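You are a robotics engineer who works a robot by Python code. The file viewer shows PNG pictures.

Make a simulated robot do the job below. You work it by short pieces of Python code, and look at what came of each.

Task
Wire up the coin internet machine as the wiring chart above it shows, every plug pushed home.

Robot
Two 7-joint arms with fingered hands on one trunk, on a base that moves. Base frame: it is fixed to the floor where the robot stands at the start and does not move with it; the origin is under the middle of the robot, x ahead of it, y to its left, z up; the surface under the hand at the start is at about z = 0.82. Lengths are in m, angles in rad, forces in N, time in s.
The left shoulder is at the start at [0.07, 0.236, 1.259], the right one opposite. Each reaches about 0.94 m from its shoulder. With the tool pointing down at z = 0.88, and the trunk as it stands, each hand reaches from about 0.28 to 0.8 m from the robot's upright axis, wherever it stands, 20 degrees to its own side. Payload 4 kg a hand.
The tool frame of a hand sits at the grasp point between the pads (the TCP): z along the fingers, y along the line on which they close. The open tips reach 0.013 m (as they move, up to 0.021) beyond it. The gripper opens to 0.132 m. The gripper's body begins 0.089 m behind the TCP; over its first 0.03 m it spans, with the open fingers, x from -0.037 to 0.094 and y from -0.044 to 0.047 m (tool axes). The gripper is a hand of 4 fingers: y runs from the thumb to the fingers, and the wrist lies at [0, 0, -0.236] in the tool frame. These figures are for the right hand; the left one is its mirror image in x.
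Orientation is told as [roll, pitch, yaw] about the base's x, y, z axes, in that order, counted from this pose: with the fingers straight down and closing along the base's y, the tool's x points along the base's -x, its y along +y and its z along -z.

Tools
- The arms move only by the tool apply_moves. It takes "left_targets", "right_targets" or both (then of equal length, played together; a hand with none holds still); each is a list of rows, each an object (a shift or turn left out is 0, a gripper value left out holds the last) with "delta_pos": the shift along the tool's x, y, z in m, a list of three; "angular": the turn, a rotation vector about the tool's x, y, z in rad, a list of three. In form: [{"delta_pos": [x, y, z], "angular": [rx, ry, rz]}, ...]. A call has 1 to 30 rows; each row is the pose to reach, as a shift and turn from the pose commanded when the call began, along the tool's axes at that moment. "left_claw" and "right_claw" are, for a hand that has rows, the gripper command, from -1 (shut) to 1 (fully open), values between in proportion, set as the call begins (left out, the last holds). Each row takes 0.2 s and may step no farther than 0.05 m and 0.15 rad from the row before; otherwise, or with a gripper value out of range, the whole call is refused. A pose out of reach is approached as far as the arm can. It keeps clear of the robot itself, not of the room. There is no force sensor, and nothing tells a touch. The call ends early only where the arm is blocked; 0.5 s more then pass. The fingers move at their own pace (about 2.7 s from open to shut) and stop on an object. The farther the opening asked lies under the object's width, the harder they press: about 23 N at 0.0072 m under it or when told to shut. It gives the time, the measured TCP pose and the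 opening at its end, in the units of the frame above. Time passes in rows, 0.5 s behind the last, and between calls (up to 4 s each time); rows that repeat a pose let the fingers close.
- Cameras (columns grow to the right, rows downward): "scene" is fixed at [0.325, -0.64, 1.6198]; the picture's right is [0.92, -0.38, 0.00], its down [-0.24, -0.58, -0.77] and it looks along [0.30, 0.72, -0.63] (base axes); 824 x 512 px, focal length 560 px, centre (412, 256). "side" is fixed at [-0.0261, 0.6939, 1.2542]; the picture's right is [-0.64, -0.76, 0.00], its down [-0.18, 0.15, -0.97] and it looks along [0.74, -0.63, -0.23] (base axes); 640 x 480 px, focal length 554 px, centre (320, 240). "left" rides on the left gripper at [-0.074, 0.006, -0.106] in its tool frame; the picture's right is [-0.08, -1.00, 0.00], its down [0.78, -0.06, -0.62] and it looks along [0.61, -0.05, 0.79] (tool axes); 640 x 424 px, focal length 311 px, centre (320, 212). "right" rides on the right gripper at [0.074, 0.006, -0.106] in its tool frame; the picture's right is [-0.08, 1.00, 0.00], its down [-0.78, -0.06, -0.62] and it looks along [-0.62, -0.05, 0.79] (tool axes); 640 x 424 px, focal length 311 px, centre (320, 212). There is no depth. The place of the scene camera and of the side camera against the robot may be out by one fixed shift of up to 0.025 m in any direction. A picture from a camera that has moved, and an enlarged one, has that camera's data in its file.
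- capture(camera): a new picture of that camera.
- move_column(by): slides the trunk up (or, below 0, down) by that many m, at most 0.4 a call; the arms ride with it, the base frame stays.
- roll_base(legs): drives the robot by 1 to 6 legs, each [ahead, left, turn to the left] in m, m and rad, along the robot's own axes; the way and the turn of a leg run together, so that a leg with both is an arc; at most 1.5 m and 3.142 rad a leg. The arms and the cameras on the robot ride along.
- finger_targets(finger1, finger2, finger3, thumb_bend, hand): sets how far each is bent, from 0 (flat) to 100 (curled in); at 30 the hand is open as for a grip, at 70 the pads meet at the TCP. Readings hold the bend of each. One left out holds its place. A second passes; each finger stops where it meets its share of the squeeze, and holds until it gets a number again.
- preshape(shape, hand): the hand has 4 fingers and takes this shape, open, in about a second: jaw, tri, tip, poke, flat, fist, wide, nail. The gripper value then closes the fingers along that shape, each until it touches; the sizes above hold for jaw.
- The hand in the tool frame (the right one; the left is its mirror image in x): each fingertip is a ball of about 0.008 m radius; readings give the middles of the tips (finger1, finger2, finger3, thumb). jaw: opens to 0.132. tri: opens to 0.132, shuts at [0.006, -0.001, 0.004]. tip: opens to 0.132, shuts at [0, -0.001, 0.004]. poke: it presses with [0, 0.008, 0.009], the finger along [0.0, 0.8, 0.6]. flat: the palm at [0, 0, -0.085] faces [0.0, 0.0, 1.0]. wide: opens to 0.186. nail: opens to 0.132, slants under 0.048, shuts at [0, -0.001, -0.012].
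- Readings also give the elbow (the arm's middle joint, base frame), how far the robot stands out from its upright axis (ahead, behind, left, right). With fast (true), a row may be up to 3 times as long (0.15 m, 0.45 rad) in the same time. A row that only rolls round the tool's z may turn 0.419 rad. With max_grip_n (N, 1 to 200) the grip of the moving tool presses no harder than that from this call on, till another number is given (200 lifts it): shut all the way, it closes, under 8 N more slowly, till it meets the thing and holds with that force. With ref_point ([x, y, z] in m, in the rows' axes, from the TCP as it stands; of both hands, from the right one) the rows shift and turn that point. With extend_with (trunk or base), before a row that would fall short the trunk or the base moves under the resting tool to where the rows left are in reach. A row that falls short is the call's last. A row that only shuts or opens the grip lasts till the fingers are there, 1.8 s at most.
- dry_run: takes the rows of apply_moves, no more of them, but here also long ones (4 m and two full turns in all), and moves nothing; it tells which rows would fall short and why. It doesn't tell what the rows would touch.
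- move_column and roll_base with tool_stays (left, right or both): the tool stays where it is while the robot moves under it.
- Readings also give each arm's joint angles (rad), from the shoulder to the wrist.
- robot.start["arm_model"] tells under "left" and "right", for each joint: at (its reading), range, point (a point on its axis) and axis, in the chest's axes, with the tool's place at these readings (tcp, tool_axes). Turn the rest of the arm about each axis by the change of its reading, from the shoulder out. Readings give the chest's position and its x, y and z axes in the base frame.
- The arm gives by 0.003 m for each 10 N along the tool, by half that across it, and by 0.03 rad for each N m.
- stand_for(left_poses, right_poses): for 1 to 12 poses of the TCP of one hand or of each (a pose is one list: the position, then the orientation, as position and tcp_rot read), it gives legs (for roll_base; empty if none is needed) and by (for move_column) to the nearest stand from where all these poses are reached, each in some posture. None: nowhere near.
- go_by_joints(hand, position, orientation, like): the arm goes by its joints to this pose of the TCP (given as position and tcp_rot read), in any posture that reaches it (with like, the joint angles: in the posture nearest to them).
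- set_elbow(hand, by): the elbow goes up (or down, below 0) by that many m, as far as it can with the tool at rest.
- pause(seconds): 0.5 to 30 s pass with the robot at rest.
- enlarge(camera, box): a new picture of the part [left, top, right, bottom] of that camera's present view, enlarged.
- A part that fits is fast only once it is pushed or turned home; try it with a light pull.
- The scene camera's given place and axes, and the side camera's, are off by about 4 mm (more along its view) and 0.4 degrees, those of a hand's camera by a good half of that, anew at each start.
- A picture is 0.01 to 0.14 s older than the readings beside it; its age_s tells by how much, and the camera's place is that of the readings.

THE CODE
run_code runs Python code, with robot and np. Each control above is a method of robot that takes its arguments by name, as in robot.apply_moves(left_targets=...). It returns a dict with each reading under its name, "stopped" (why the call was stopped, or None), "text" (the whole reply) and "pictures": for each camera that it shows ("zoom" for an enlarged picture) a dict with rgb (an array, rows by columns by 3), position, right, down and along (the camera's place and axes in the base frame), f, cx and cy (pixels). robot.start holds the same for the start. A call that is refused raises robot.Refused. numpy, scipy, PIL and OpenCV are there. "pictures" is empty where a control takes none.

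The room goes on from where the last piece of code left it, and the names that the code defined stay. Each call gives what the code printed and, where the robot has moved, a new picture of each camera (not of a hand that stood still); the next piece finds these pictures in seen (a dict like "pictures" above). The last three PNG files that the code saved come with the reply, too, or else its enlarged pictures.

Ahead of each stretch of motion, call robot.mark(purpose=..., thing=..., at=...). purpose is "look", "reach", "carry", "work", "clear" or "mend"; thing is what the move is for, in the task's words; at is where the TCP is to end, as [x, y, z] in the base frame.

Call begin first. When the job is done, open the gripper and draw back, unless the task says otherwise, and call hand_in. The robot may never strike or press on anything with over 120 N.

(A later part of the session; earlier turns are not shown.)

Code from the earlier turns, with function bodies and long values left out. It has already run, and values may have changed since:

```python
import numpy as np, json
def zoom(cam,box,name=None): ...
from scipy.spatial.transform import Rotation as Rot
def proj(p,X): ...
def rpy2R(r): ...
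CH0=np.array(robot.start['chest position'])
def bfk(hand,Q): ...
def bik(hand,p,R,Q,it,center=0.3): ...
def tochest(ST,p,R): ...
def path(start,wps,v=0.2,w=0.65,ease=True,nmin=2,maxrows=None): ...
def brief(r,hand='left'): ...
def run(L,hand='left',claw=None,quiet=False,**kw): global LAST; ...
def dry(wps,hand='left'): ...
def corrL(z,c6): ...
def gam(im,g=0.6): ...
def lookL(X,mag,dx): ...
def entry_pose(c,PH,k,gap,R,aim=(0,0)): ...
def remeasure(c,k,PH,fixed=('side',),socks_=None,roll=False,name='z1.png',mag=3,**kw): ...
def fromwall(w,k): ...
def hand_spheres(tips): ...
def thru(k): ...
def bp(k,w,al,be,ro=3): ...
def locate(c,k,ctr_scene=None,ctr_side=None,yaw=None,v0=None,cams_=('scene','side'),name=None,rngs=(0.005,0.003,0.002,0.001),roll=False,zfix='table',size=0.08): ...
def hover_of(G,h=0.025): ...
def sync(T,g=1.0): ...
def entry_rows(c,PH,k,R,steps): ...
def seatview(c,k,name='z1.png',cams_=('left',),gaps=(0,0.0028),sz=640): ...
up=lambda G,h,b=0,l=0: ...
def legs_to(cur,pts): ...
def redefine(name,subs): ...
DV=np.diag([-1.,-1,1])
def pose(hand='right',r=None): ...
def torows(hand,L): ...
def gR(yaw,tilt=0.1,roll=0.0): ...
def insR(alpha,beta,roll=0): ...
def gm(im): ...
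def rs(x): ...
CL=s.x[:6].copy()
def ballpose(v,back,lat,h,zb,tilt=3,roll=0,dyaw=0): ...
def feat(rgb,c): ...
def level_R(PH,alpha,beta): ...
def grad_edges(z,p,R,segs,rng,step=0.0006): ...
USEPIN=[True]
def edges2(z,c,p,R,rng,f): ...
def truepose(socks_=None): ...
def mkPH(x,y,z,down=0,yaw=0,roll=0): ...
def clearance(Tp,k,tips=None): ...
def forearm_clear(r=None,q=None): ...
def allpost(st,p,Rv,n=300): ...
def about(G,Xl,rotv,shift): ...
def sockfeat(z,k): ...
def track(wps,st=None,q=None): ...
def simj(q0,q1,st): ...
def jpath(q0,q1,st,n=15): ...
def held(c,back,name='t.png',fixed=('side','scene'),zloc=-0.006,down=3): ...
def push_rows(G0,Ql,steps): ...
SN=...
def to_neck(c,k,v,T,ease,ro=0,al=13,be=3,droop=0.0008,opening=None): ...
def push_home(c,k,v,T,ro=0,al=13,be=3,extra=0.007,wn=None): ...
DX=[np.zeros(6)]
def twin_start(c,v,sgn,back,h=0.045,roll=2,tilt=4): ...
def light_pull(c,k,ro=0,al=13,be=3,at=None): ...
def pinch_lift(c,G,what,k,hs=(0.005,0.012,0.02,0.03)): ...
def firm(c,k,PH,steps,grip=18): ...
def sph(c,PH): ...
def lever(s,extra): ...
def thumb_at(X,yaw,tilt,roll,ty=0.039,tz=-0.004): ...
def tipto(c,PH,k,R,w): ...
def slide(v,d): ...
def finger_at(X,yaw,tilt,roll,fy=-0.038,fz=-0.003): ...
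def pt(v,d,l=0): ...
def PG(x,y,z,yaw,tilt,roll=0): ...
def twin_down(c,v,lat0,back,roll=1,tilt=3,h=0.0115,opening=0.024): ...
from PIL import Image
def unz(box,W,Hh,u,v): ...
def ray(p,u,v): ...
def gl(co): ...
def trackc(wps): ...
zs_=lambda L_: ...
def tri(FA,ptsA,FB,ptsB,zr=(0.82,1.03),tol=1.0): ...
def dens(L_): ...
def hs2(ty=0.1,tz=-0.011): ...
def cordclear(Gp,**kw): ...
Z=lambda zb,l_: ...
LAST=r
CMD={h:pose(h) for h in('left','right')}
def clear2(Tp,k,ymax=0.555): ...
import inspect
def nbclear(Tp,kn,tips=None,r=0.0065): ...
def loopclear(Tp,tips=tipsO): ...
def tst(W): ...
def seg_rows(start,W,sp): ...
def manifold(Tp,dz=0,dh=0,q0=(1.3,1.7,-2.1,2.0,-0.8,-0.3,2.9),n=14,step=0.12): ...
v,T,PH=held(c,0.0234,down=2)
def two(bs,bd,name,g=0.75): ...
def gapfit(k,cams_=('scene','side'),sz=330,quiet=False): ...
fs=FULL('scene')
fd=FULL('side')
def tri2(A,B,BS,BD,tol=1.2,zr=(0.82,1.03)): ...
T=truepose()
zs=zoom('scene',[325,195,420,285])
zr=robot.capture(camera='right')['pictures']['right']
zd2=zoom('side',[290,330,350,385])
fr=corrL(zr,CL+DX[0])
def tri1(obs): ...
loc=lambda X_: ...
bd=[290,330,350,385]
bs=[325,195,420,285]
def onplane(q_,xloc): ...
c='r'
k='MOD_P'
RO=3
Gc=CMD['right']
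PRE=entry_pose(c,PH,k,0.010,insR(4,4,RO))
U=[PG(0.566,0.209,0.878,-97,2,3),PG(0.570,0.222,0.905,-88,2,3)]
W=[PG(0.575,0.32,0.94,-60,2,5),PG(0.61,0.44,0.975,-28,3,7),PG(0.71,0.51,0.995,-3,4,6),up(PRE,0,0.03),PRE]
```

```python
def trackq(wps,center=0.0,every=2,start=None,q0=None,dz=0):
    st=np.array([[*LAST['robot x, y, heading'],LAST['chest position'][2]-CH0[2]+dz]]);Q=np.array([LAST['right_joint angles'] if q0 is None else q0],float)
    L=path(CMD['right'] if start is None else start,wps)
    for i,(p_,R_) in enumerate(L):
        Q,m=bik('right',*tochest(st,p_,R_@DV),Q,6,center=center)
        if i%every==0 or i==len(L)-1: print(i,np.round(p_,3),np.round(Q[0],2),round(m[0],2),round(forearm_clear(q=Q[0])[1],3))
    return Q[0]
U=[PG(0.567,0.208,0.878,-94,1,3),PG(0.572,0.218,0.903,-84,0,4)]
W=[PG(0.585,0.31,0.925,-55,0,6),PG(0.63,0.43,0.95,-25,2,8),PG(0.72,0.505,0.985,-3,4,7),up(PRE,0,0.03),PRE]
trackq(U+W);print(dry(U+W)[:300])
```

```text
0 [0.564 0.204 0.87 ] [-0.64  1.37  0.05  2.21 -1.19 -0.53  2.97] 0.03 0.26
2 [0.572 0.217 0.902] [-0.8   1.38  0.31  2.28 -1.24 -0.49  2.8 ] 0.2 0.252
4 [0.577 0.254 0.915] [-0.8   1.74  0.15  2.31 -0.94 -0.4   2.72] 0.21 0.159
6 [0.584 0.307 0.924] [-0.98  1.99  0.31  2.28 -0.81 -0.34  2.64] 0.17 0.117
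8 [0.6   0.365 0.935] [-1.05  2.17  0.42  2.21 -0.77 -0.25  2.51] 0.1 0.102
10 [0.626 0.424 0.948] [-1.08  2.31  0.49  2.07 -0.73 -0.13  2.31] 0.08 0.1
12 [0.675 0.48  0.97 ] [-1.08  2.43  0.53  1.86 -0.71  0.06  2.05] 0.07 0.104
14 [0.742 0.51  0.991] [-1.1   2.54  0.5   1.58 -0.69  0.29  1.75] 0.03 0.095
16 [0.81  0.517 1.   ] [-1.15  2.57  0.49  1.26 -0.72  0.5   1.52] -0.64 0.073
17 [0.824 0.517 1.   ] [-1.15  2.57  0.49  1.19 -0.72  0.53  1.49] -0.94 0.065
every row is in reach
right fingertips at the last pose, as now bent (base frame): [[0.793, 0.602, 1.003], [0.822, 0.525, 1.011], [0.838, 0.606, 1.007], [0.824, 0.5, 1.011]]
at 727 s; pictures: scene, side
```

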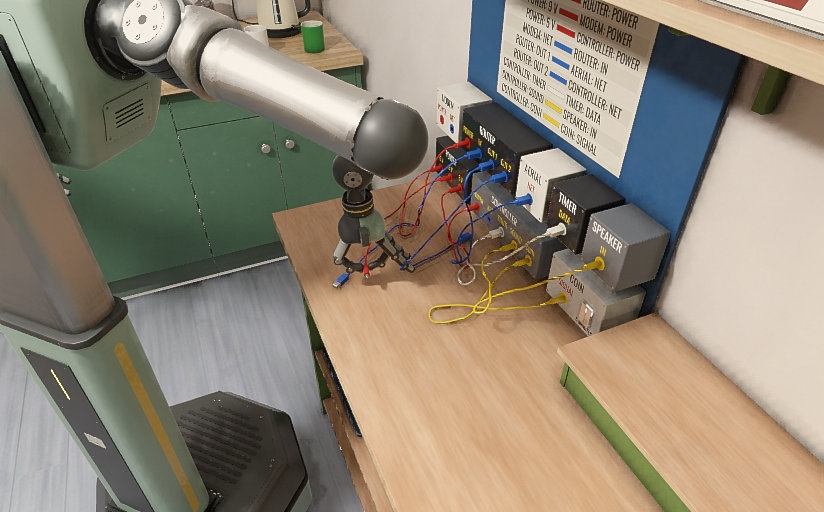

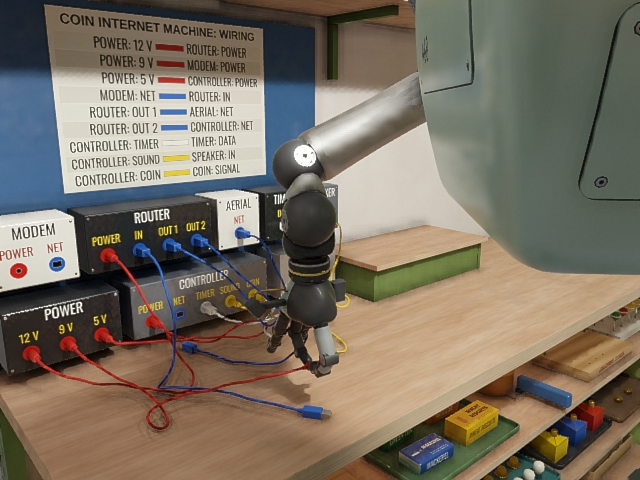

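```python
U=[PG(0.567,0.208,0.878,-94,1,3),PG(0.573,0.218,0.903,-84,0,4),PG(0.577,0.228,0.912,-77,0,4)]
robot.mark(purpose='mend',thing='free the spare finger from the blue lead',at=U[-1][0].tolist())
run(path(CMD['right'],U,v=0.06,w=0.35))
print(LAST['right_fingertips'],LAST['right_elbow'])
two([350,160,520,300],[150,225,350,410],'a.png')
for o in manifold(CMD['right'],0,q0=LAST['right_joint angles'],n=12,step=0.3): print(o)
```

```text
t 728.9 stopped None | pos [0.5766 0.2288 0.912 ] err mm [-0.4  0.8  0. ] rot err [-0.0048 -0.0013 -0.0031] | grip 0.0053 q [-0.833, 1.382, 0.358, 2.29, -1.25, -0.476, 2.686] chest z 1.3637
[[0.0231, 0.0856, -0.0002], [-0.0005, 0.0082, -0.0109], [-0.0239, 0.087, 0.0003], [-0.0002, -0.0162, -0.0126]] [0.534, -0.0465, 1.3058]
(array([-3.16,  1.52,  2.54,  2.29, -1.02, -0.41,  2.74]), array([ 0.566, -0.024,  1.364]), -2.01)
(array([-2.95,  1.53,  2.33,  2.29, -1.03, -0.42,  2.74]), array([ 0.564, -0.027,  1.36 ]), -1.8)
(array([-2.73,  1.54,  2.13,  2.29, -1.04, -0.42,  2.73]), array([ 0.562, -0.028,  1.358]), -1.58)
(array([-2.52,  1.54,  1.92,  2.29, -1.05, -0.42,  2.73]), array([ 0.561, -0.029,  1.355]), -1.37)
(array([-2.3 ,  1.54,  1.71,  2.29, -1.06, -0.42,  2.73]), array([ 0.56 , -0.03 ,  1.354]), -1.15)
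(array([-2.09,  1.54,  1.5 ,  2.29, -1.07, -0.42,  2.73]), array([ 0.56 , -0.031,  1.352]), -0.94)
(array([-1.87,  1.54,  1.29,  2.29, -1.07, -0.43,  2.73]), array([ 0.559, -0.032,  1.35 ]), -0.72)
(array([-1.66,  1.54,  1.08,  2.29, -1.08, -0.43,  2.72]), array([ 0.558, -0.033,  1.348]), -0.51)
(array([-1.44,  1.53,  0.87,  2.29, -1.09, -0.43,  2.72]), array([ 0.556, -0.034,  1.345]), -0.29)
(array([-1.23,  1.52,  0.66,  2.29, -1.11, -0.43,  2.72]), array([ 0.555, -0.036,  1.341]), -0.08)
(array([-1.01,  1.5 ,  0.46,  2.28, -1.14, -0.44,  2.71]), array([ 0.551, -0.039,  1.334]), 0.14)
(array([-0.8 ,  1.44,  0.3 ,  2.28, -1.2 , -0.45,  2.7 ]), array([ 0.543, -0.044,  1.318]), 0.23)
(array([-0.65,  1.34,  0.23,  2.27, -1.32, -0.48,  2.68]), array([ 0.528, -0.052,  1.287]), 0.14)
(array([-0.53,  1.17,  0.24,  2.26, -1.51, -0.53,  2.65]), array([ 0.503, -0.053,  1.237]), -0.05)
(array([-0.43,  0.99,  0.28,  2.24, -1.72, -0.59,  2.64]), array([ 0.477, -0.041,  1.186]), -0.25)
(array([-0.34,  0.83,  0.34,  2.23, -1.93, -0.65,  2.64]), array([ 0.453, -0.017,  1.139]), -0.47)
(array([-0.25,  0.67,  0.41,  2.21, -2.15, -0.71,  2.66]), array([0.433, 0.017, 1.1  ]), -0.68)
(array([-0.16,  0.52,  0.47,  2.19, -2.37, -0.77,  2.7 ]), array([0.419, 0.058, 1.069]), -0.91)
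(array([-0.07,  0.39,  0.54,  2.17, -2.6 , -0.82,  2.77]), array([0.408, 0.103, 1.048]), -1.13)
(array([ 0.03,  0.27,  0.61,  2.16, -2.83, -0.85,  2.86]), array([0.402, 0.149, 1.035]), -1.36)
(array([ 0.12,  0.16,  0.68,  2.15, -3.06, -0.86,  2.96]), array([0.397, 0.195, 1.029]), -1.59)
(array([ 0.21,  0.05,  0.76,  2.15, -3.29, -0.86,  3.07]), array([0.393, 0.241, 1.031]), -1.82)
(array([ 0.31, -0.05,  0.84,  2.16, -3.52, -0.84,  3.17]), array([0.391, 0.286, 1.039]), -2.05)
at 729 s; pictures: scene, right, side, a.png
```

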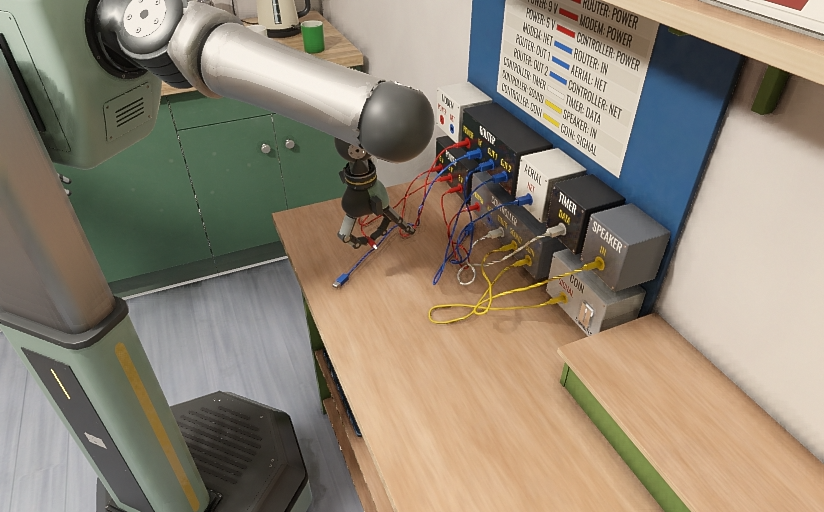

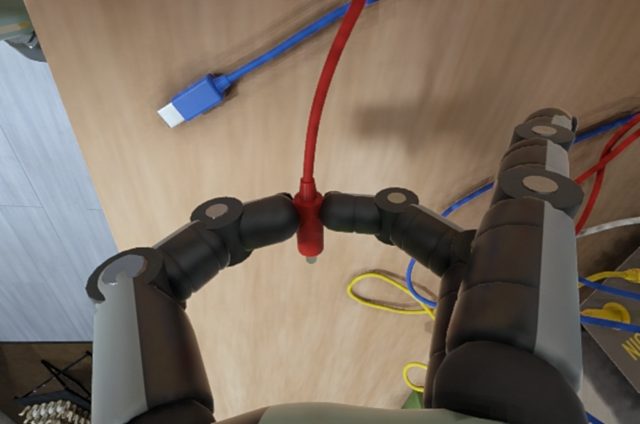

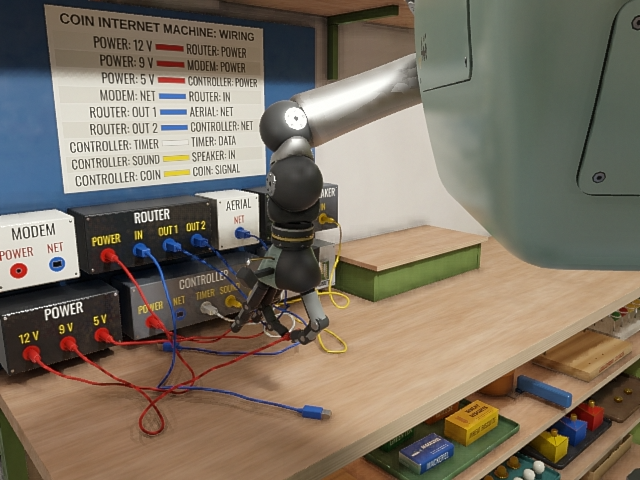

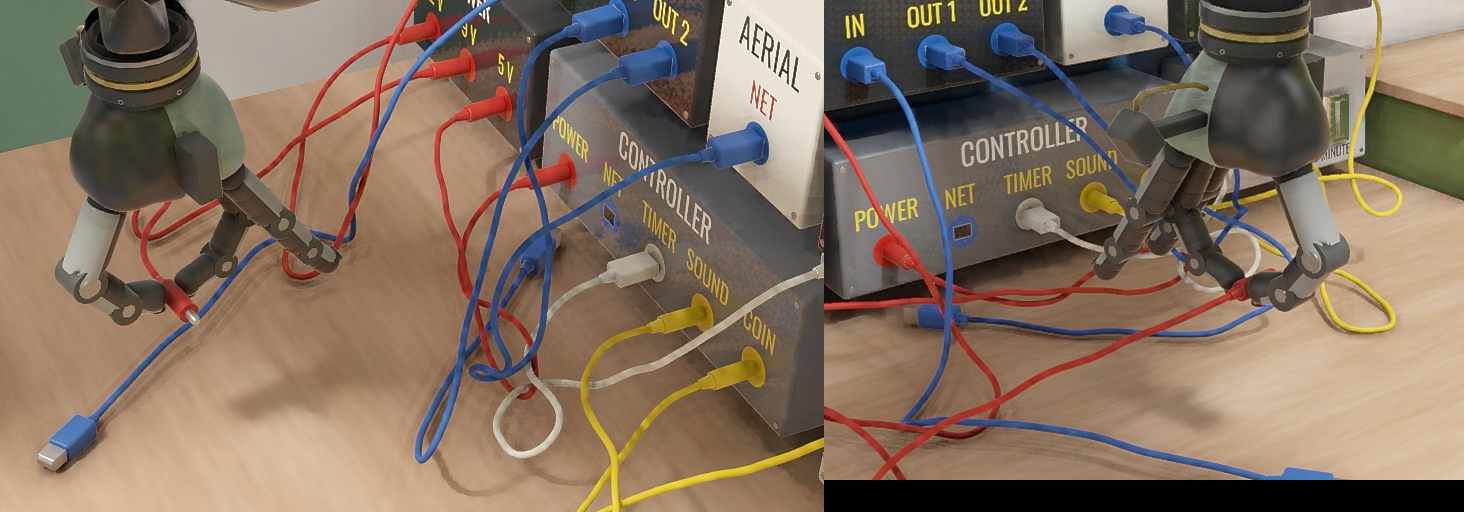

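```python
W=[PG(0.59,0.31,0.905,-52,1,5),PG(0.62,0.42,0.92,-25,3,7),PG(0.71,0.505,0.965,-3,4,7),up(PRE,0,0.035),PRE]
for cen in (0,0.05,0.15):
    print('center',cen);trackq(W,cen,every=3)
print(dry(W)[:200])
for wp in W[:2]:
    print(wp[0])
    for o in manifold(wp,0,q0=(-0.6,1.2,0.1,2.1,-1.3,-0.4,2.2),n=8,step=0.45): 
        if o[2]>-0.4: print(o)
```

```text
center 0
0 [0.578 0.235 0.91 ] [-0.78  1.53  0.22  2.28 -1.12 -0.44  2.69] 0.23 0.207
3 [0.588 0.298 0.905] [-1.06  2.02  0.3   2.23 -0.75 -0.34  2.61] 0.09 0.113
6 [0.606 0.382 0.912] [-1.15  2.27  0.44  2.12 -0.7  -0.25  2.42] 0.0 0.096
9 [0.655 0.468 0.938] [-1.15  2.45  0.5   1.89 -0.66 -0.03  2.11] 0.01 0.102
12 [0.747 0.513 0.987] [-1.12  2.57  0.47  1.54 -0.66  0.32  1.73] 0.0 0.095
15 [0.824 0.517 1.   ] [-1.15  2.57  0.48  1.19 -0.71  0.53  1.5 ] -0.97 0.063
center 0.05
0 [0.578 0.235 0.91 ] [-0.76  1.53  0.2   2.28 -1.12 -0.44  2.69] 0.23 0.208
3 [0.588 0.298 0.905] [-1.04  2.04  0.27  2.23 -0.73 -0.34  2.61] 0.11 0.11
6 [0.606 0.382 0.912] [-1.13  2.31  0.38  2.12 -0.65 -0.24  2.44] 0.03 0.097
9 [0.655 0.468 0.938] [-1.13  2.48  0.45  1.9  -0.62 -0.01  2.13] 0.03 0.105
12 [0.747 0.513 0.987] [-1.11  2.57  0.47  1.54 -0.66  0.32  1.74] 0.0 0.095
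15 [0.824 0.517 1.   ] [-1.15  2.57  0.48  1.19 -0.71  0.53  1.49] -0.97 0.063
center 0.15
0 [0.578 0.235 0.91 ] [-0.73  1.52  0.18  2.28 -1.13 -0.44  2.69] 0.24 0.21
3 [0.588 0.298 0.905] [-1.03  2.07  0.24  2.23 -0.7  -0.34  2.62] 0.12 0.108
6 [0.606 0.382 0.912] [-1.11  2.34  0.35  2.12 -0.62 -0.23  2.45] 0.04 0.098
9 [0.655 0.468 0.938] [-1.13  2.48  0.46  1.9  -0.63 -0.02  2.13] 0.02 0.104
12 [0.747 0.513 0.987] [-1.13  2.55  0.5   1.54 -0.69  0.31  1.72] 0.01 0.095
15 [0.824 0.517 1.   ] [-1.15  2.57  0.48  1.19 -0.72  0.53  1.49] -0.98 0.063
every row is in reach
right fingertips at the last pose, as now bent (base frame): [[0.793, 0.601, 1.003], [0.822, 0.525, 1.011], [0.838, 0.606, 1.006], [0.824, 0.5, 1.011]]
[0.59  0.31  0.905]
(array([ 0.01,  0.89, -0.08,  2.12, -1.86, -0.68,  2.36]), array([0.514, 0.036, 1.144]), -0.39)
(array([ 0.08,  1.1 , -0.32,  2.15, -1.61, -0.58,  2.38]), array([0.548, 0.018, 1.201]), -0.14)
(array([ 0.27,  1.24, -0.61,  2.17, -1.43, -0.52,  2.4 ]), array([0.571, 0.017, 1.247]), 0.03)
(array([ 0.53,  1.32, -0.94,  2.18, -1.32, -0.48,  2.42]), array([0.585, 0.022, 1.277]), 0.15)
(array([ 0.81,  1.35, -1.28,  2.18, -1.24, -0.46,  2.44]), array([0.595, 0.028, 1.298]), 0.23)
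(array([ 1.11,  1.36, -1.61,  2.19, -1.17, -0.43,  2.46]), array([0.602, 0.034, 1.316]), 0.3)
(array([ 1.4 ,  1.34, -1.94,  2.19, -1.1 , -0.41,  2.48]), array([0.609, 0.043, 1.335]), 0.32)
(array([ 1.68,  1.3 , -2.27,  2.2 , -1.01, -0.39,  2.5 ]), array([0.616, 0.055, 1.357]), 0.29)
(array([ 1.93,  1.2 , -2.6 ,  2.21, -0.88, -0.36,  2.54]), array([0.625, 0.078, 1.388]), -0.03)
[0.62 0.42 0.92]
(array([ 0.48,  0.84, -0.52,  1.92, -1.79, -0.66,  1.98]), array([0.572, 0.124, 1.161]), -0.32)
(array([ 0.65,  0.98, -0.82,  1.95, -1.59, -0.55,  2.  ]), array([0.598, 0.113, 1.208]), -0.12)
(array([ 0.88,  1.06, -1.14,  1.97, -1.43, -0.47,  2.03]), array([0.617, 0.113, 1.25 ]), 0.03)
(array([ 1.14,  1.09, -1.47,  1.99, -1.3 , -0.4 ,  2.07]), array([0.629, 0.119, 1.288]), 0.17)
(array([ 1.4 ,  1.08, -1.81,  2.  , -1.17, -0.34,  2.11]), array([0.638, 0.13 , 1.324]), 0.3)
(array([ 1.64,  1.02, -2.14,  2.02, -1.02, -0.29,  2.16]), array([0.644, 0.148, 1.363]), 0.43)
(array([ 1.86,  0.91, -2.45,  2.03, -0.85, -0.23,  2.23]), array([0.644, 0.178, 1.406]), 0.11)
(array([ 2.01,  0.74, -2.73,  2.05, -0.62, -0.17,  2.32]), array([0.636, 0.222, 1.452]), -0.16)
at 729 s; pictures: scene, side
```

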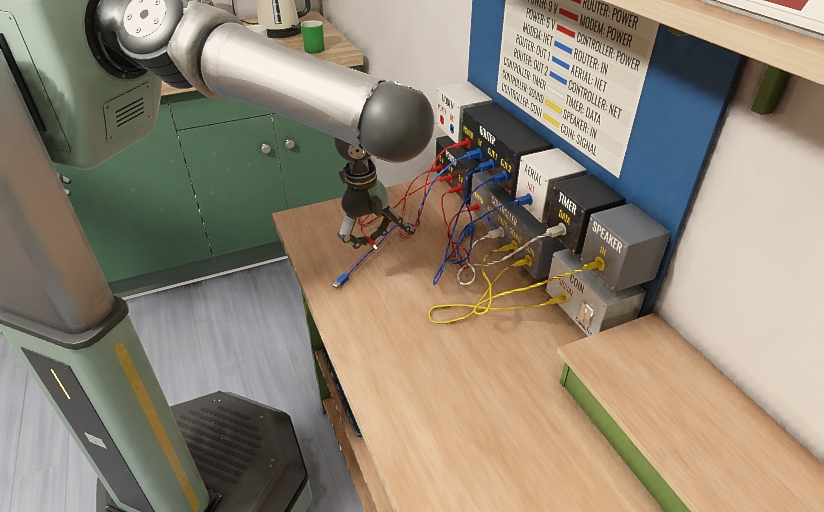

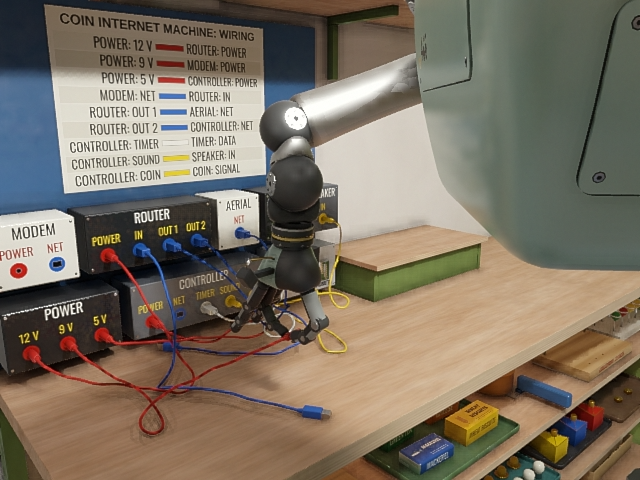

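```python
robot.mark(purpose='carry',thing='red plug, to %s socket'%SN[k],at=PRE[0].tolist())
run(path(CMD['right'],[PG(0.585,0.265,0.905,-64,1,4),W[0]],v=0.05,w=0.3))
print(LAST['right_fingertips'],LAST['right_elbow'],forearm_clear()[1])
```

```text
t 731.8 stopped None | pos [0.5866 0.3122 0.9057] err mm [-3.4  2.2  0.7] rot err [-0.001  -0.003  -0.0069] | grip 0.0053 q [-1.051, 2.04, 0.29, 2.239, -0.737, -0.351, 2.581] chest z 1.3617
[[0.0231, 0.0856, -0.0002], [-0.0005, 0.0082, -0.0109], [-0.0239, 0.087, 0.0003], [-0.0002, -0.0162, -0.0126]] [0.6288, 0.1081, 1.4175] 0.11050800284008894
at 732 s; pictures: scene, right, side
```

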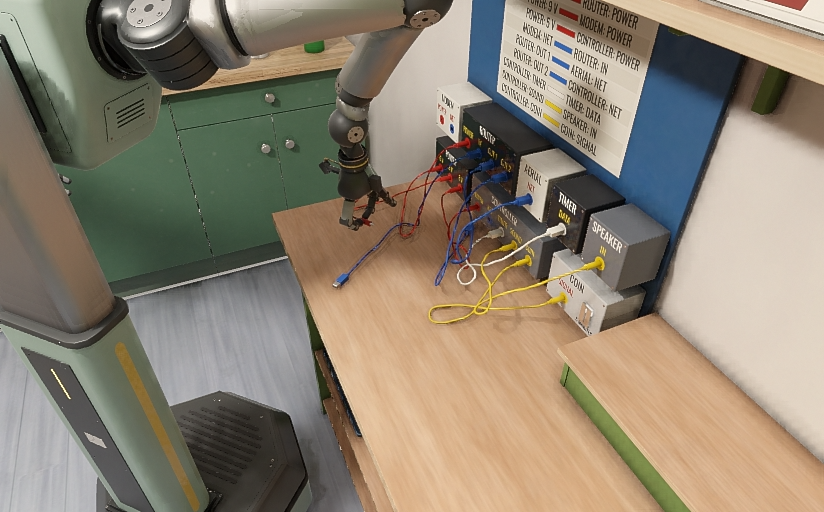

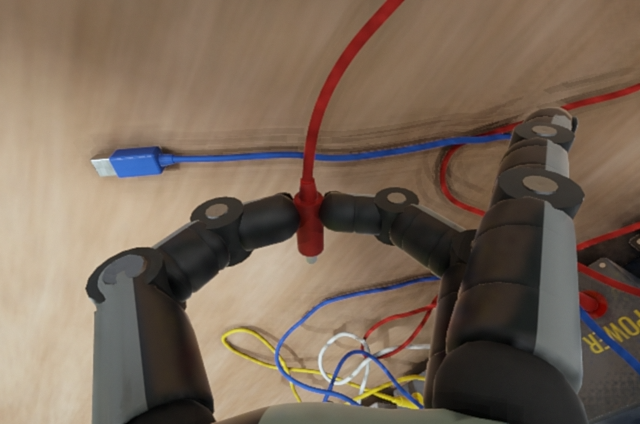

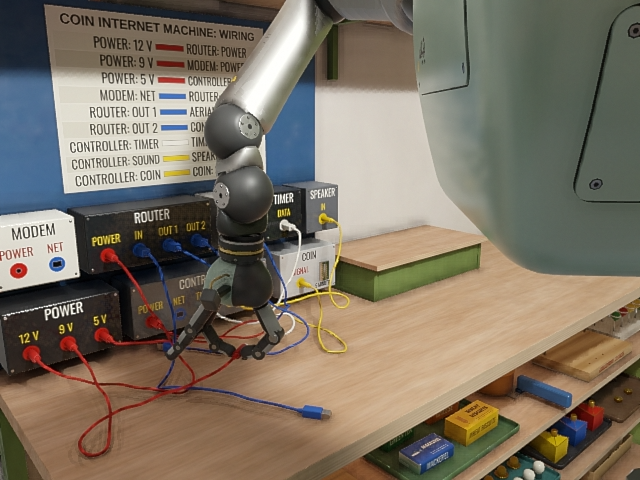

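```python
print('B at PRE')
for o in manifold(PRE,0,q0=(-1.2,2.55,0.5,1.15,-0.75,0.5,1.45),n=8,step=0.15): 
    if o[2]>-0.25: print(o)
print('here')
for dz in (0,-0.04,-0.07,-0.10):
    print('dz',dz)
    for o in manifold(CMD['right'],dz,q0=LAST['right_joint angles'],n=12,step=0.25): 
        if o[2]>-0.35: print(o)
```

```text
B at PRE
(array([-1.37,  2.52,  0.9 ,  1.08, -1.07,  0.35,  1.22]), array([0.635, 0.282, 1.402]), -0.22)
(array([-1.33,  2.54,  0.8 ,  1.11, -1.  ,  0.4 ,  1.28]), array([0.633, 0.286, 1.412]), -0.18)
(array([-1.29,  2.56,  0.7 ,  1.13, -0.92,  0.44,  1.34]), array([0.63 , 0.29 , 1.422]), -0.14)
(array([-1.26,  2.59,  0.61,  1.15, -0.84,  0.48,  1.4 ]), array([0.627, 0.296, 1.432]), -0.11)
(array([-1.23,  2.61,  0.52,  1.18, -0.76,  0.52,  1.46]), array([0.623, 0.301, 1.441]), -0.08)
(array([-1.2 ,  2.65,  0.44,  1.2 , -0.67,  0.55,  1.52]), array([0.619, 0.308, 1.449]), -0.08)
(array([-1.18,  2.68,  0.35,  1.21, -0.58,  0.58,  1.59]), array([0.614, 0.315, 1.457]), -0.11)
(array([-1.16,  2.71,  0.27,  1.23, -0.49,  0.6 ,  1.66]), array([0.609, 0.322, 1.463]), -0.15)
(array([-1.14,  2.75,  0.19,  1.24, -0.39,  0.62,  1.73]), array([0.604, 0.33 , 1.469]), -0.18)
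(array([-1.13,  2.79,  0.12,  1.25, -0.29,  0.64,  1.8 ]), array([0.599, 0.339, 1.473]), -0.22)
here
dz 0
(array([-1.43,  1.85,  0.83,  2.2 , -1.01, -0.39,  2.51]), array([0.617, 0.056, 1.358]), -0.28)
(array([-1.28,  1.9 ,  0.65,  2.21, -0.94, -0.37,  2.52]), array([0.621, 0.068, 1.375]), -0.13)
(array([-1.16,  1.97,  0.47,  2.21, -0.85, -0.35,  2.55]), array([0.626, 0.085, 1.396]), -0.01)
(array([-1.07,  2.07,  0.31,  2.22, -0.73, -0.33,  2.58]), array([0.631, 0.109, 1.42 ]), 0.08)
(array([-1.01,  2.19,  0.17,  2.23, -0.59, -0.3 ,  2.63]), array([0.632, 0.143, 1.446]), 0.14)
(array([-0.99,  2.34,  0.05,  2.23, -0.44, -0.28,  2.68]), array([0.63 , 0.183, 1.469]), 0.16)
(array([-0.99,  2.49, -0.05,  2.23, -0.28, -0.27,  2.73]), array([0.623, 0.227, 1.487]), 0.08)
(array([-1.01,  2.64, -0.15,  2.24, -0.12, -0.26,  2.78]), array([0.612, 0.274, 1.497]), -0.07)
(array([-1.04,  2.79, -0.24,  2.24,  0.05, -0.26,  2.84]), array([0.596, 0.321, 1.499]), -0.22)
dz -0.04
(array([-1.42,  1.78,  0.98,  2.28, -1.17, -0.33,  2.55]), array([0.607, 0.038, 1.32 ]), -0.27)
(array([-1.26,  1.81,  0.8 ,  2.28, -1.12, -0.32,  2.56]), array([0.61 , 0.044, 1.333]), -0.11)
(array([-1.12,  1.86,  0.62,  2.28, -1.06, -0.31,  2.58]), array([0.614, 0.053, 1.35 ]), 0.04)
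(array([-0.99,  1.92,  0.44,  2.29, -0.97, -0.29,  2.59]), array([0.617, 0.066, 1.372]), 0.16)
(array([-0.9 ,  2.02,  0.28,  2.29, -0.85, -0.27,  2.62]), array([0.62 , 0.087, 1.399]), 0.22)
(array([-0.84,  2.15,  0.14,  2.3 , -0.71, -0.25,  2.65]), array([0.62 , 0.117, 1.429]), 0.22)
(array([-0.82,  2.29,  0.03,  2.3 , -0.55, -0.23,  2.69]), array([0.617, 0.154, 1.456]), 0.21)
(array([-0.83,  2.44, -0.07,  2.31, -0.38, -0.22,  2.73]), array([0.611, 0.197, 1.478]), 0.12)
(array([-0.85,  2.59, -0.16,  2.31, -0.21, -0.21,  2.77]), array([0.6  , 0.243, 1.493]), -0.03)
(array([-0.89,  2.74, -0.25,  2.31, -0.04, -0.2 ,  2.82]), array([0.585, 0.29 , 1.5  ]), -0.18)
(array([-0.93,  2.89, -0.34,  2.31,  0.13, -0.2 ,  2.86]), array([0.567, 0.336, 1.498]), -0.32)
dz -0.07
(array([-1.46,  1.74,  1.15,  2.32, -1.3 , -0.28,  2.59]), array([0.602, 0.028, 1.289]), -0.31)
(array([-1.29,  1.76,  0.96,  2.32, -1.26, -0.27,  2.6 ]), array([0.604, 0.031, 1.3  ]), -0.14)
(array([-1.14,  1.79,  0.78,  2.33, -1.21, -0.26,  2.61]), array([0.605, 0.035, 1.313]), 0.02)
(array([-0.99,  1.83,  0.6 ,  2.33, -1.15, -0.25,  2.61]), array([0.608, 0.042, 1.329]), 0.16)
(array([-0.86,  1.9 ,  0.42,  2.33, -1.06, -0.23,  2.63]), array([0.609, 0.053, 1.351]), 0.18)
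(array([-0.76,  2.  ,  0.26,  2.34, -0.94, -0.22,  2.65]), array([0.611, 0.071, 1.38 ]), 0.17)
(array([-0.71,  2.12,  0.13,  2.35, -0.79, -0.2 ,  2.67]), array([0.61 , 0.098, 1.413]), 0.17)
(array([-0.7 ,  2.27,  0.02,  2.35, -0.63, -0.18,  2.7 ]), array([0.606, 0.133, 1.444]), 0.16)
(array([-0.7 ,  2.41, -0.08,  2.35, -0.46, -0.16,  2.73]), array([0.598, 0.173, 1.469]), 0.15)
(array([-0.73,  2.57, -0.17,  2.36, -0.28, -0.15,  2.77]), array([0.587, 0.218, 1.488]), 0.0)
(array([-0.76,  2.71, -0.25,  2.36, -0.11, -0.15,  2.8 ]), array([0.573, 0.264, 1.498]), -0.15)
(array([-0.81,  2.86, -0.34,  2.36,  0.07, -0.15,  2.84]), array([0.556, 0.311, 1.5  ]), -0.29)
dz -0.1
(array([-1.33,  1.73,  1.13,  2.37, -1.37, -0.2 ,  2.64]), array([0.599, 0.023, 1.269]), -0.18)
(array([-1.17,  1.74,  0.95,  2.37, -1.34, -0.2 ,  2.64]), array([0.6  , 0.025, 1.279]), -0.02)
(array([-1.01,  1.77,  0.76,  2.37, -1.29, -0.19,  2.64]), array([0.601, 0.028, 1.291]), 0.14)
(array([-0.86,  1.81,  0.58,  2.37, -1.23, -0.18,  2.65]), array([0.602, 0.033, 1.308]), 0.14)
(array([-0.73,  1.88,  0.4 ,  2.38, -1.14, -0.16,  2.66]), array([0.602, 0.042, 1.33 ]), 0.14)
(array([-0.63,  1.98,  0.25,  2.38, -1.02, -0.15,  2.67]), array([0.601, 0.057, 1.36 ]), 0.13)
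(array([-0.58,  2.1 ,  0.11,  2.39, -0.87, -0.13,  2.69]), array([0.598, 0.081, 1.395]), 0.13)
(array([-0.57,  2.25,  0.01,  2.39, -0.71, -0.11,  2.72]), array([0.592, 0.112, 1.429]), 0.12)
(array([-0.57,  2.39, -0.09,  2.39, -0.53, -0.1 ,  2.74]), array([0.583, 0.15 , 1.458]), 0.12)
(array([-0.6 ,  2.54, -0.17,  2.4 , -0.36, -0.09,  2.77]), array([0.571, 0.193, 1.48 ]), 0.02)
(array([-0.64,  2.69, -0.25,  2.4 , -0.18, -0.08,  2.8 ]), array([0.557, 0.238, 1.494]), -0.13)
(array([-0.68,  2.84, -0.34,  2.4 , -0.  , -0.08,  2.83]), array([0.541, 0.285, 1.499]), -0.27)
at 732 s; pictures: none, as the robot has not moved
```

```python
def toworld(q):
    pp,RR,J,ptj=bfk('right',np.array([q],float));A_=np.array(LAST['chest axes']);o_=np.array(LAST['chest position'])
    return o_+pp[0]@A_,A_.T@RR[0]@DV,o_+ptj[0]@A_
def ypr(R):
    a=R[:,0];return np.round([np.degrees(np.arctan2(a[1],a[0])),np.degrees(np.arcsin(a[2])),np.degrees(np.arcsin(-R[2,1]))],0)
q0=np.array(LAST['right_joint angles']);print(toworld(q0)[0],ypr(toworld(q0)[1]))
for wp in (PG(0.59,0.31,0.93,-52,1,5),PG(0.62,0.42,0.95,-25,3,7)):
    M_=[o for o in manifold(wp,0,q0=(0.8,1.2,-1.3,2.1,-1.3,-0.4,2.2),n=6,step=0.35) if o[2]>0.08]
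    for o in M_[::2]:
        print(wp[0],o[0],o[1])
        for u in (0.2,0.4,0.5,0.6,0.8):
            p_,R_,pj=toworld(q0+(o[0]-q0)*u);print('    ',np.round(p_,3),ypr(R_),np.round(pj[3],2))
```

```text
[0.5866 0.3097 0.9052] [-53.   1.   5.]
[0.59 0.31 0.93] [ 0.62  1.35 -0.97  2.23 -1.38 -0.43  2.49] [0.589 0.021 1.289]
     [0.633 0.255 0.931] [-60.   6.   8.] [0.6  0.05 1.43]
     [0.639 0.225 0.937] [-65.   7.   8.] [0.58 0.   1.41]
     [0.633 0.224 0.935] [-65.   6.   7.] [ 0.57 -0.01  1.39]
     [0.624 0.231 0.93 ] [-65.   5.   6.] [ 0.57 -0.02  1.37]
     [0.604 0.265 0.924] [-61.   2.   5.] [ 0.57 -0.01  1.32]
[0.59 0.31 0.93] [ 1.08  1.38 -1.48  2.24 -1.27 -0.4   2.51] [0.599 0.028 1.319]
     [0.638 0.245 0.935] [-61.   6.   8.] [0.6  0.04 1.44]
     [0.64  0.216 0.938] [-67.   6.   8.] [ 0.57 -0.    1.41]
     [0.63  0.218 0.933] [-68.   4.   7.] [ 0.57 -0.02  1.39]
     [0.618 0.231 0.927] [-68.   2.   6.] [ 0.56 -0.02  1.37]
     [0.597 0.274 0.921] [-62.  -0.   5.] [ 0.58 -0.    1.33]
[0.59 0.31 0.93] [ 1.53  1.36 -2.    2.25 -1.17 -0.37  2.52] [0.607 0.038 1.346]
     [0.64  0.234 0.936] [-63.   6.   8.] [0.59 0.04 1.44]
     [0.63  0.208 0.931] [-70.   4.   8.] [ 0.57 -0.01  1.41]
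     [0.614 0.218 0.922] [-71.   1.   6.] [ 0.56 -0.02  1.39]
     [0.598 0.238 0.914] [-70.  -1.   5.] [ 0.56 -0.02  1.36]
     [0.575 0.288 0.91 ] [-62.  -3.   3.] [0.58 0.   1.33]
[0.62 0.42 0.95] [ 1.21  1.11 -1.46  2.04 -1.37 -0.35  2.13] [0.632 0.117 1.301]
     [0.651 0.246 0.932] [-60.   6.   9.] [0.59 0.03 1.42]
     [0.651 0.234 0.925] [-63.   3.   8.] [ 0.57 -0.01  1.38]
     [0.641 0.252 0.916] [-61.   1.   7.] [ 0.57 -0.02  1.35]
     [0.629 0.283 0.909] [-57.  -2.   6.] [ 0.57 -0.01  1.32]
     [0.612 0.361 0.914] [-43.  -4.   6.] [0.6  0.05 1.28]
[0.62 0.42 0.95] [ 1.61  1.07 -1.98  2.06 -1.16 -0.27  2.18] [0.641 0.133 1.358]
     [0.644 0.241 0.928] [-63.   4.   8.] [0.59 0.02 1.42]
     [0.629 0.245 0.911] [-66.  -2.   7.] [ 0.57 -0.02  1.37]
     [0.611 0.276 0.899] [-63.  -6.   5.] [ 0.57 -0.01  1.34]
     [0.594 0.316 0.894] [-58.  -9.   5.] [0.58 0.   1.31]
     [0.578 0.393 0.905] [-42.  -9.   6.] [0.61 0.07 1.3 ]
[0.62 0.42 0.95] [ 1.97  0.92 -2.48  2.09 -0.89 -0.18  2.26] [0.64  0.17  1.426]
     [0.63  0.243 0.919] [-66.  -0.   8.] [0.58 0.01 1.42]
     [0.588 0.281 0.891] [-69. -10.   4.] [ 0.57 -0.02  1.35]
     [0.559 0.329 0.882] [-65. -16.   2.] [ 0.57 -0.    1.32]
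     [0.532 0.379 0.882] [-58. -19.   2.] [0.59 0.03 1.29]
     [0.52  0.44  0.899] [-38. -16.   5.] [0.63 0.11 1.32]
at 732 s; pictures: none, as the robot has not moved
```

```python
def R2rpy(Rm):
    Rt=Rm@DV;R0_=rpy2R([0,0,0]);return Rot.from_matrix(Rt@R0_.T).as_euler('xyz')
chk=R2rpy(pose()[1]);print(chk,LAST['right_tcp_rot']);assert np.allclose(chk,LAST['right_tcp_rot'],atol=2e-3)
wp=PG(0.605,0.42,0.955,-25,3,7)
M_=[o for o in manifold(wp,0,q0=(1.45,1.1,-1.8,2.05,-1.25,-0.3,2.2),n=2,step=0.2)];qa=M_[1][0];print(M_)
for u in np.linspace(0.1,0.9,9):
    p_,R_,pj=toworld(q0+(qa-q0)*u);print('    ',np.round(p_,3),ypr(R_),np.round(pj[3],2))
robot.mark(purpose='carry',thing='red plug, to %s socket'%SN[k],at=PRE[0].tolist())
r=robot.go_by_joints(hand='right',position=wp[0].tolist(),orientation=R2rpy(wp[1]).tolist(),like=qa.tolist());LAST=r;print(r['stopped']);CMD['right']=wp;brief(r,'right');print(r['text'][:600])
print(LAST['right_fingertips'],LAST['right_elbow'])
```

```text
[ 0.089 -0.02  -0.916] [0.089, -0.02, -0.916]
[(array([ 1.35,  1.1 , -1.64,  2.1 , -1.32, -0.33,  2.2 ]), array([0.636, 0.123, 1.32 ]), 0.14), (array([ 1.47,  1.09, -1.79,  2.1 , -1.26, -0.31,  2.21]), array([0.639, 0.128, 1.337]), 0.2), (array([ 1.59,  1.07, -1.93,  2.11, -1.2 , -0.28,  2.23]), array([0.641, 0.133, 1.354]), 0.26)]
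     [0.627 0.271 0.923] [-58.   4.   7.] [0.61 0.06 1.43]
     [0.643 0.243 0.93 ] [-62.   4.   8.] [0.59 0.03 1.42]
     [0.643 0.233 0.927] [-65.   3.   8.] [ 0.58 -0.    1.4 ]
     [0.631 0.242 0.918] [-65.  -0.   7.] [ 0.57 -0.02  1.38]
     [0.615 0.268 0.908] [-63.  -3.   6.] [ 0.57 -0.02  1.34]
     [0.598 0.305 0.902] [-58.  -6.   5.] [ 0.58 -0.    1.32]
     [0.585 0.345 0.904] [-51.  -8.   5.] [0.59 0.03 1.3 ]
     [0.579 0.382 0.913] [-43.  -7.   6.] [0.61 0.06 1.29]
     [0.584 0.41  0.929] [-33.  -3.   7.] [0.63 0.1  1.31]
None
t 737.5 stopped None | pos [0.6051 0.4211 0.9545] err mm [ 0.1  1.1 -0.5] rot err [ 0.005   0.0042 -0.0032] | grip 0.0052 q [1.384, 1.129, -1.688, 2.121, -1.292, -0.332, 2.201] chest z 1.3664
t: 737.5
left_position: [-0.1608, 0.8761, 0.8121]
left_tcp_rot: [0.006, 0.173, -1.534]
left_grip_width: 0.1311
left_shape: nail
left_bend: [2.0, 30.0, 1.0, 30.0]
left_fingertips: [[-0.0235, 0.0999, -0.0103], [-0.0002, 0.0746, 0.0045], [0.0222, 0.1025, -0.0117], [0.0001, -0.0768, 0.0032]]
left_joint angles: [1.264, 1.723, -2.267, 1.911, -0.461, -0.367, 0.812]
left_elbow: [-0.3103, 0.752, 1.3546]
right_position: [0.6051, 0.4211, 0.9545]
right_tcp_rot: [0.125, -0.046, -0.446]
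right_grip_width: 0.0052
right_shape: nail
right_bend: [16.0, 74.0, 16.0, 56.0]
right_fingertips: [[0.0231, 0.0856, -0.000
[[0.0231, 0.0856, -0.0002], [-0.0005, 0.0082, -0.0109], [-0.0239, 0.087, 0.0003], [-0.0002, -0.0162, -0.0126]] [0.6398, 0.1224, 1.3305]
at 738 s; pictures: scene, right, side
```

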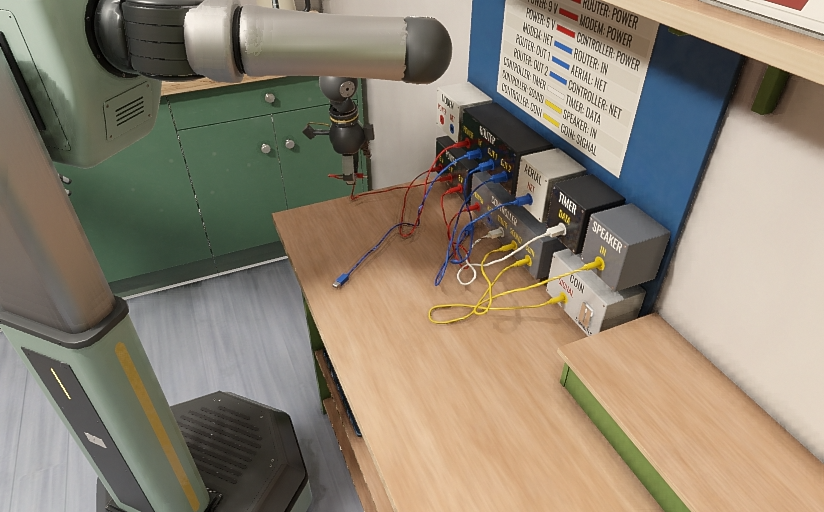

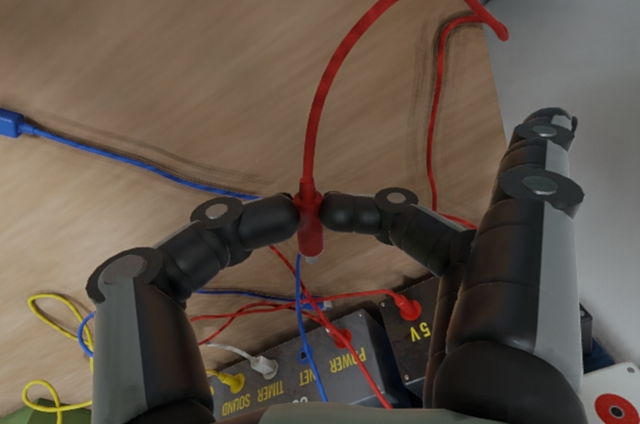

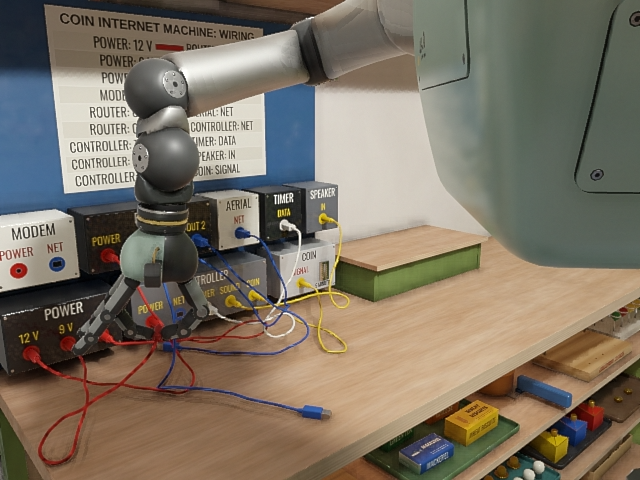

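```python
v,T,PHn=held(c,0.0234,down=2,name=None)
PRE=entry_pose(c,PHn,k,0.011,insR(4,4,RO))
W=[PG(0.70,0.50,0.985,-5,4,6),up(PRE,0,0.035),PRE]
trackq(W,0,every=3);t_=dry(W);print(t_[:100]);assert t_.startswith('every')
robot.mark(purpose='carry',thing='red plug, to %s socket'%SN[k],at=PRE[0].tolist())
run(path(CMD['right'],W,v=0.13));print(forearm_clear()[1])
USEPIN[0]=True
v,T,PH=remeasure(c,k,PHn,fixed=('side','scene'))
```

```text
plug [0.6224 0.4055 0.9625] [-28.6  -0.9   0. ] [('right', 85, 0.24), ('side', 22, 0.32), ('scene', 28, 0.31)] sockets ['P5', 'C_P', 'C_N', 'C_T', 'C_S']
tcp [0.6051 0.4191 0.9555] vs cmd mm [ 0.1 -0.9  0.5] [ 0.0025  0.0029 -0.0041]
in hand: shoulder [21.8  4.  -6.4] axis at pinch (y,z) mm [ 2.8 -7. ] nose-down 1.5 yaw(to fingers) 3.2
0 [0.613 0.431 0.958] [ 1.39  1.07 -1.68  2.05 -1.3  -0.31  2.15] 0.17 0.153
3 [0.685 0.494 0.982] [ 1.47  0.92 -1.67  1.71 -1.31 -0.16  1.71] 0.16 0.14
6 [0.786 0.516 0.999] [ 1.55  0.75 -1.73  1.2  -1.33  0.01  1.16] 0.14 0.12
8 [0.825 0.517 0.999] [ 1.56  0.67 -1.77  0.96 -1.31  0.08  1.01] 0.15 0.116
every row is in reach
right fingertips at the last pose, as now bent (base frame): [[0.794, 0.601, 1
t 741.0 stopped None | pos [0.8258 0.516  0.9988] err mm [ 1.  -1.2  0.1] rot err [-0.0045  0.0003 -0.0049] | grip 0.0052 q [1.634, 0.71, -1.918, 1.058, -1.244, 0.15, 1.091] chest z 1.3668
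0.10449765104412763
plug [0.8472 0.5124 1.0069] [ 2.8 -2.5  0. ] [('right', 82, 0.19), ('side', 30, 0.14), ('scene', 18, 0.34)] sockets ['P12', 'P9', 'P5', 'C_P', 'MOD_P', 'MOD_N', 'RT_P']
tcp [0.8251 0.5147 0.9991] vs cmd mm [ 0.3 -2.5  0.4] [-0.0034 -0.0025 -0.0038]
in hand: shoulder [22.3  3.9 -6.4] axis at pinch (y,z) mm [ 3.1 -7. ] nose-down 1.5 yaw(to fingers) 2.1
tip gap 10.3  tip off (left,up) -2.40 0.02 | axis hits wall at (left,up) -2.13 0.46 | shoulder gap 20.3 | nose-up 2.5 left 1.5 roll 0.0
at 741 s; pictures: scene, right, side, z1.png
```

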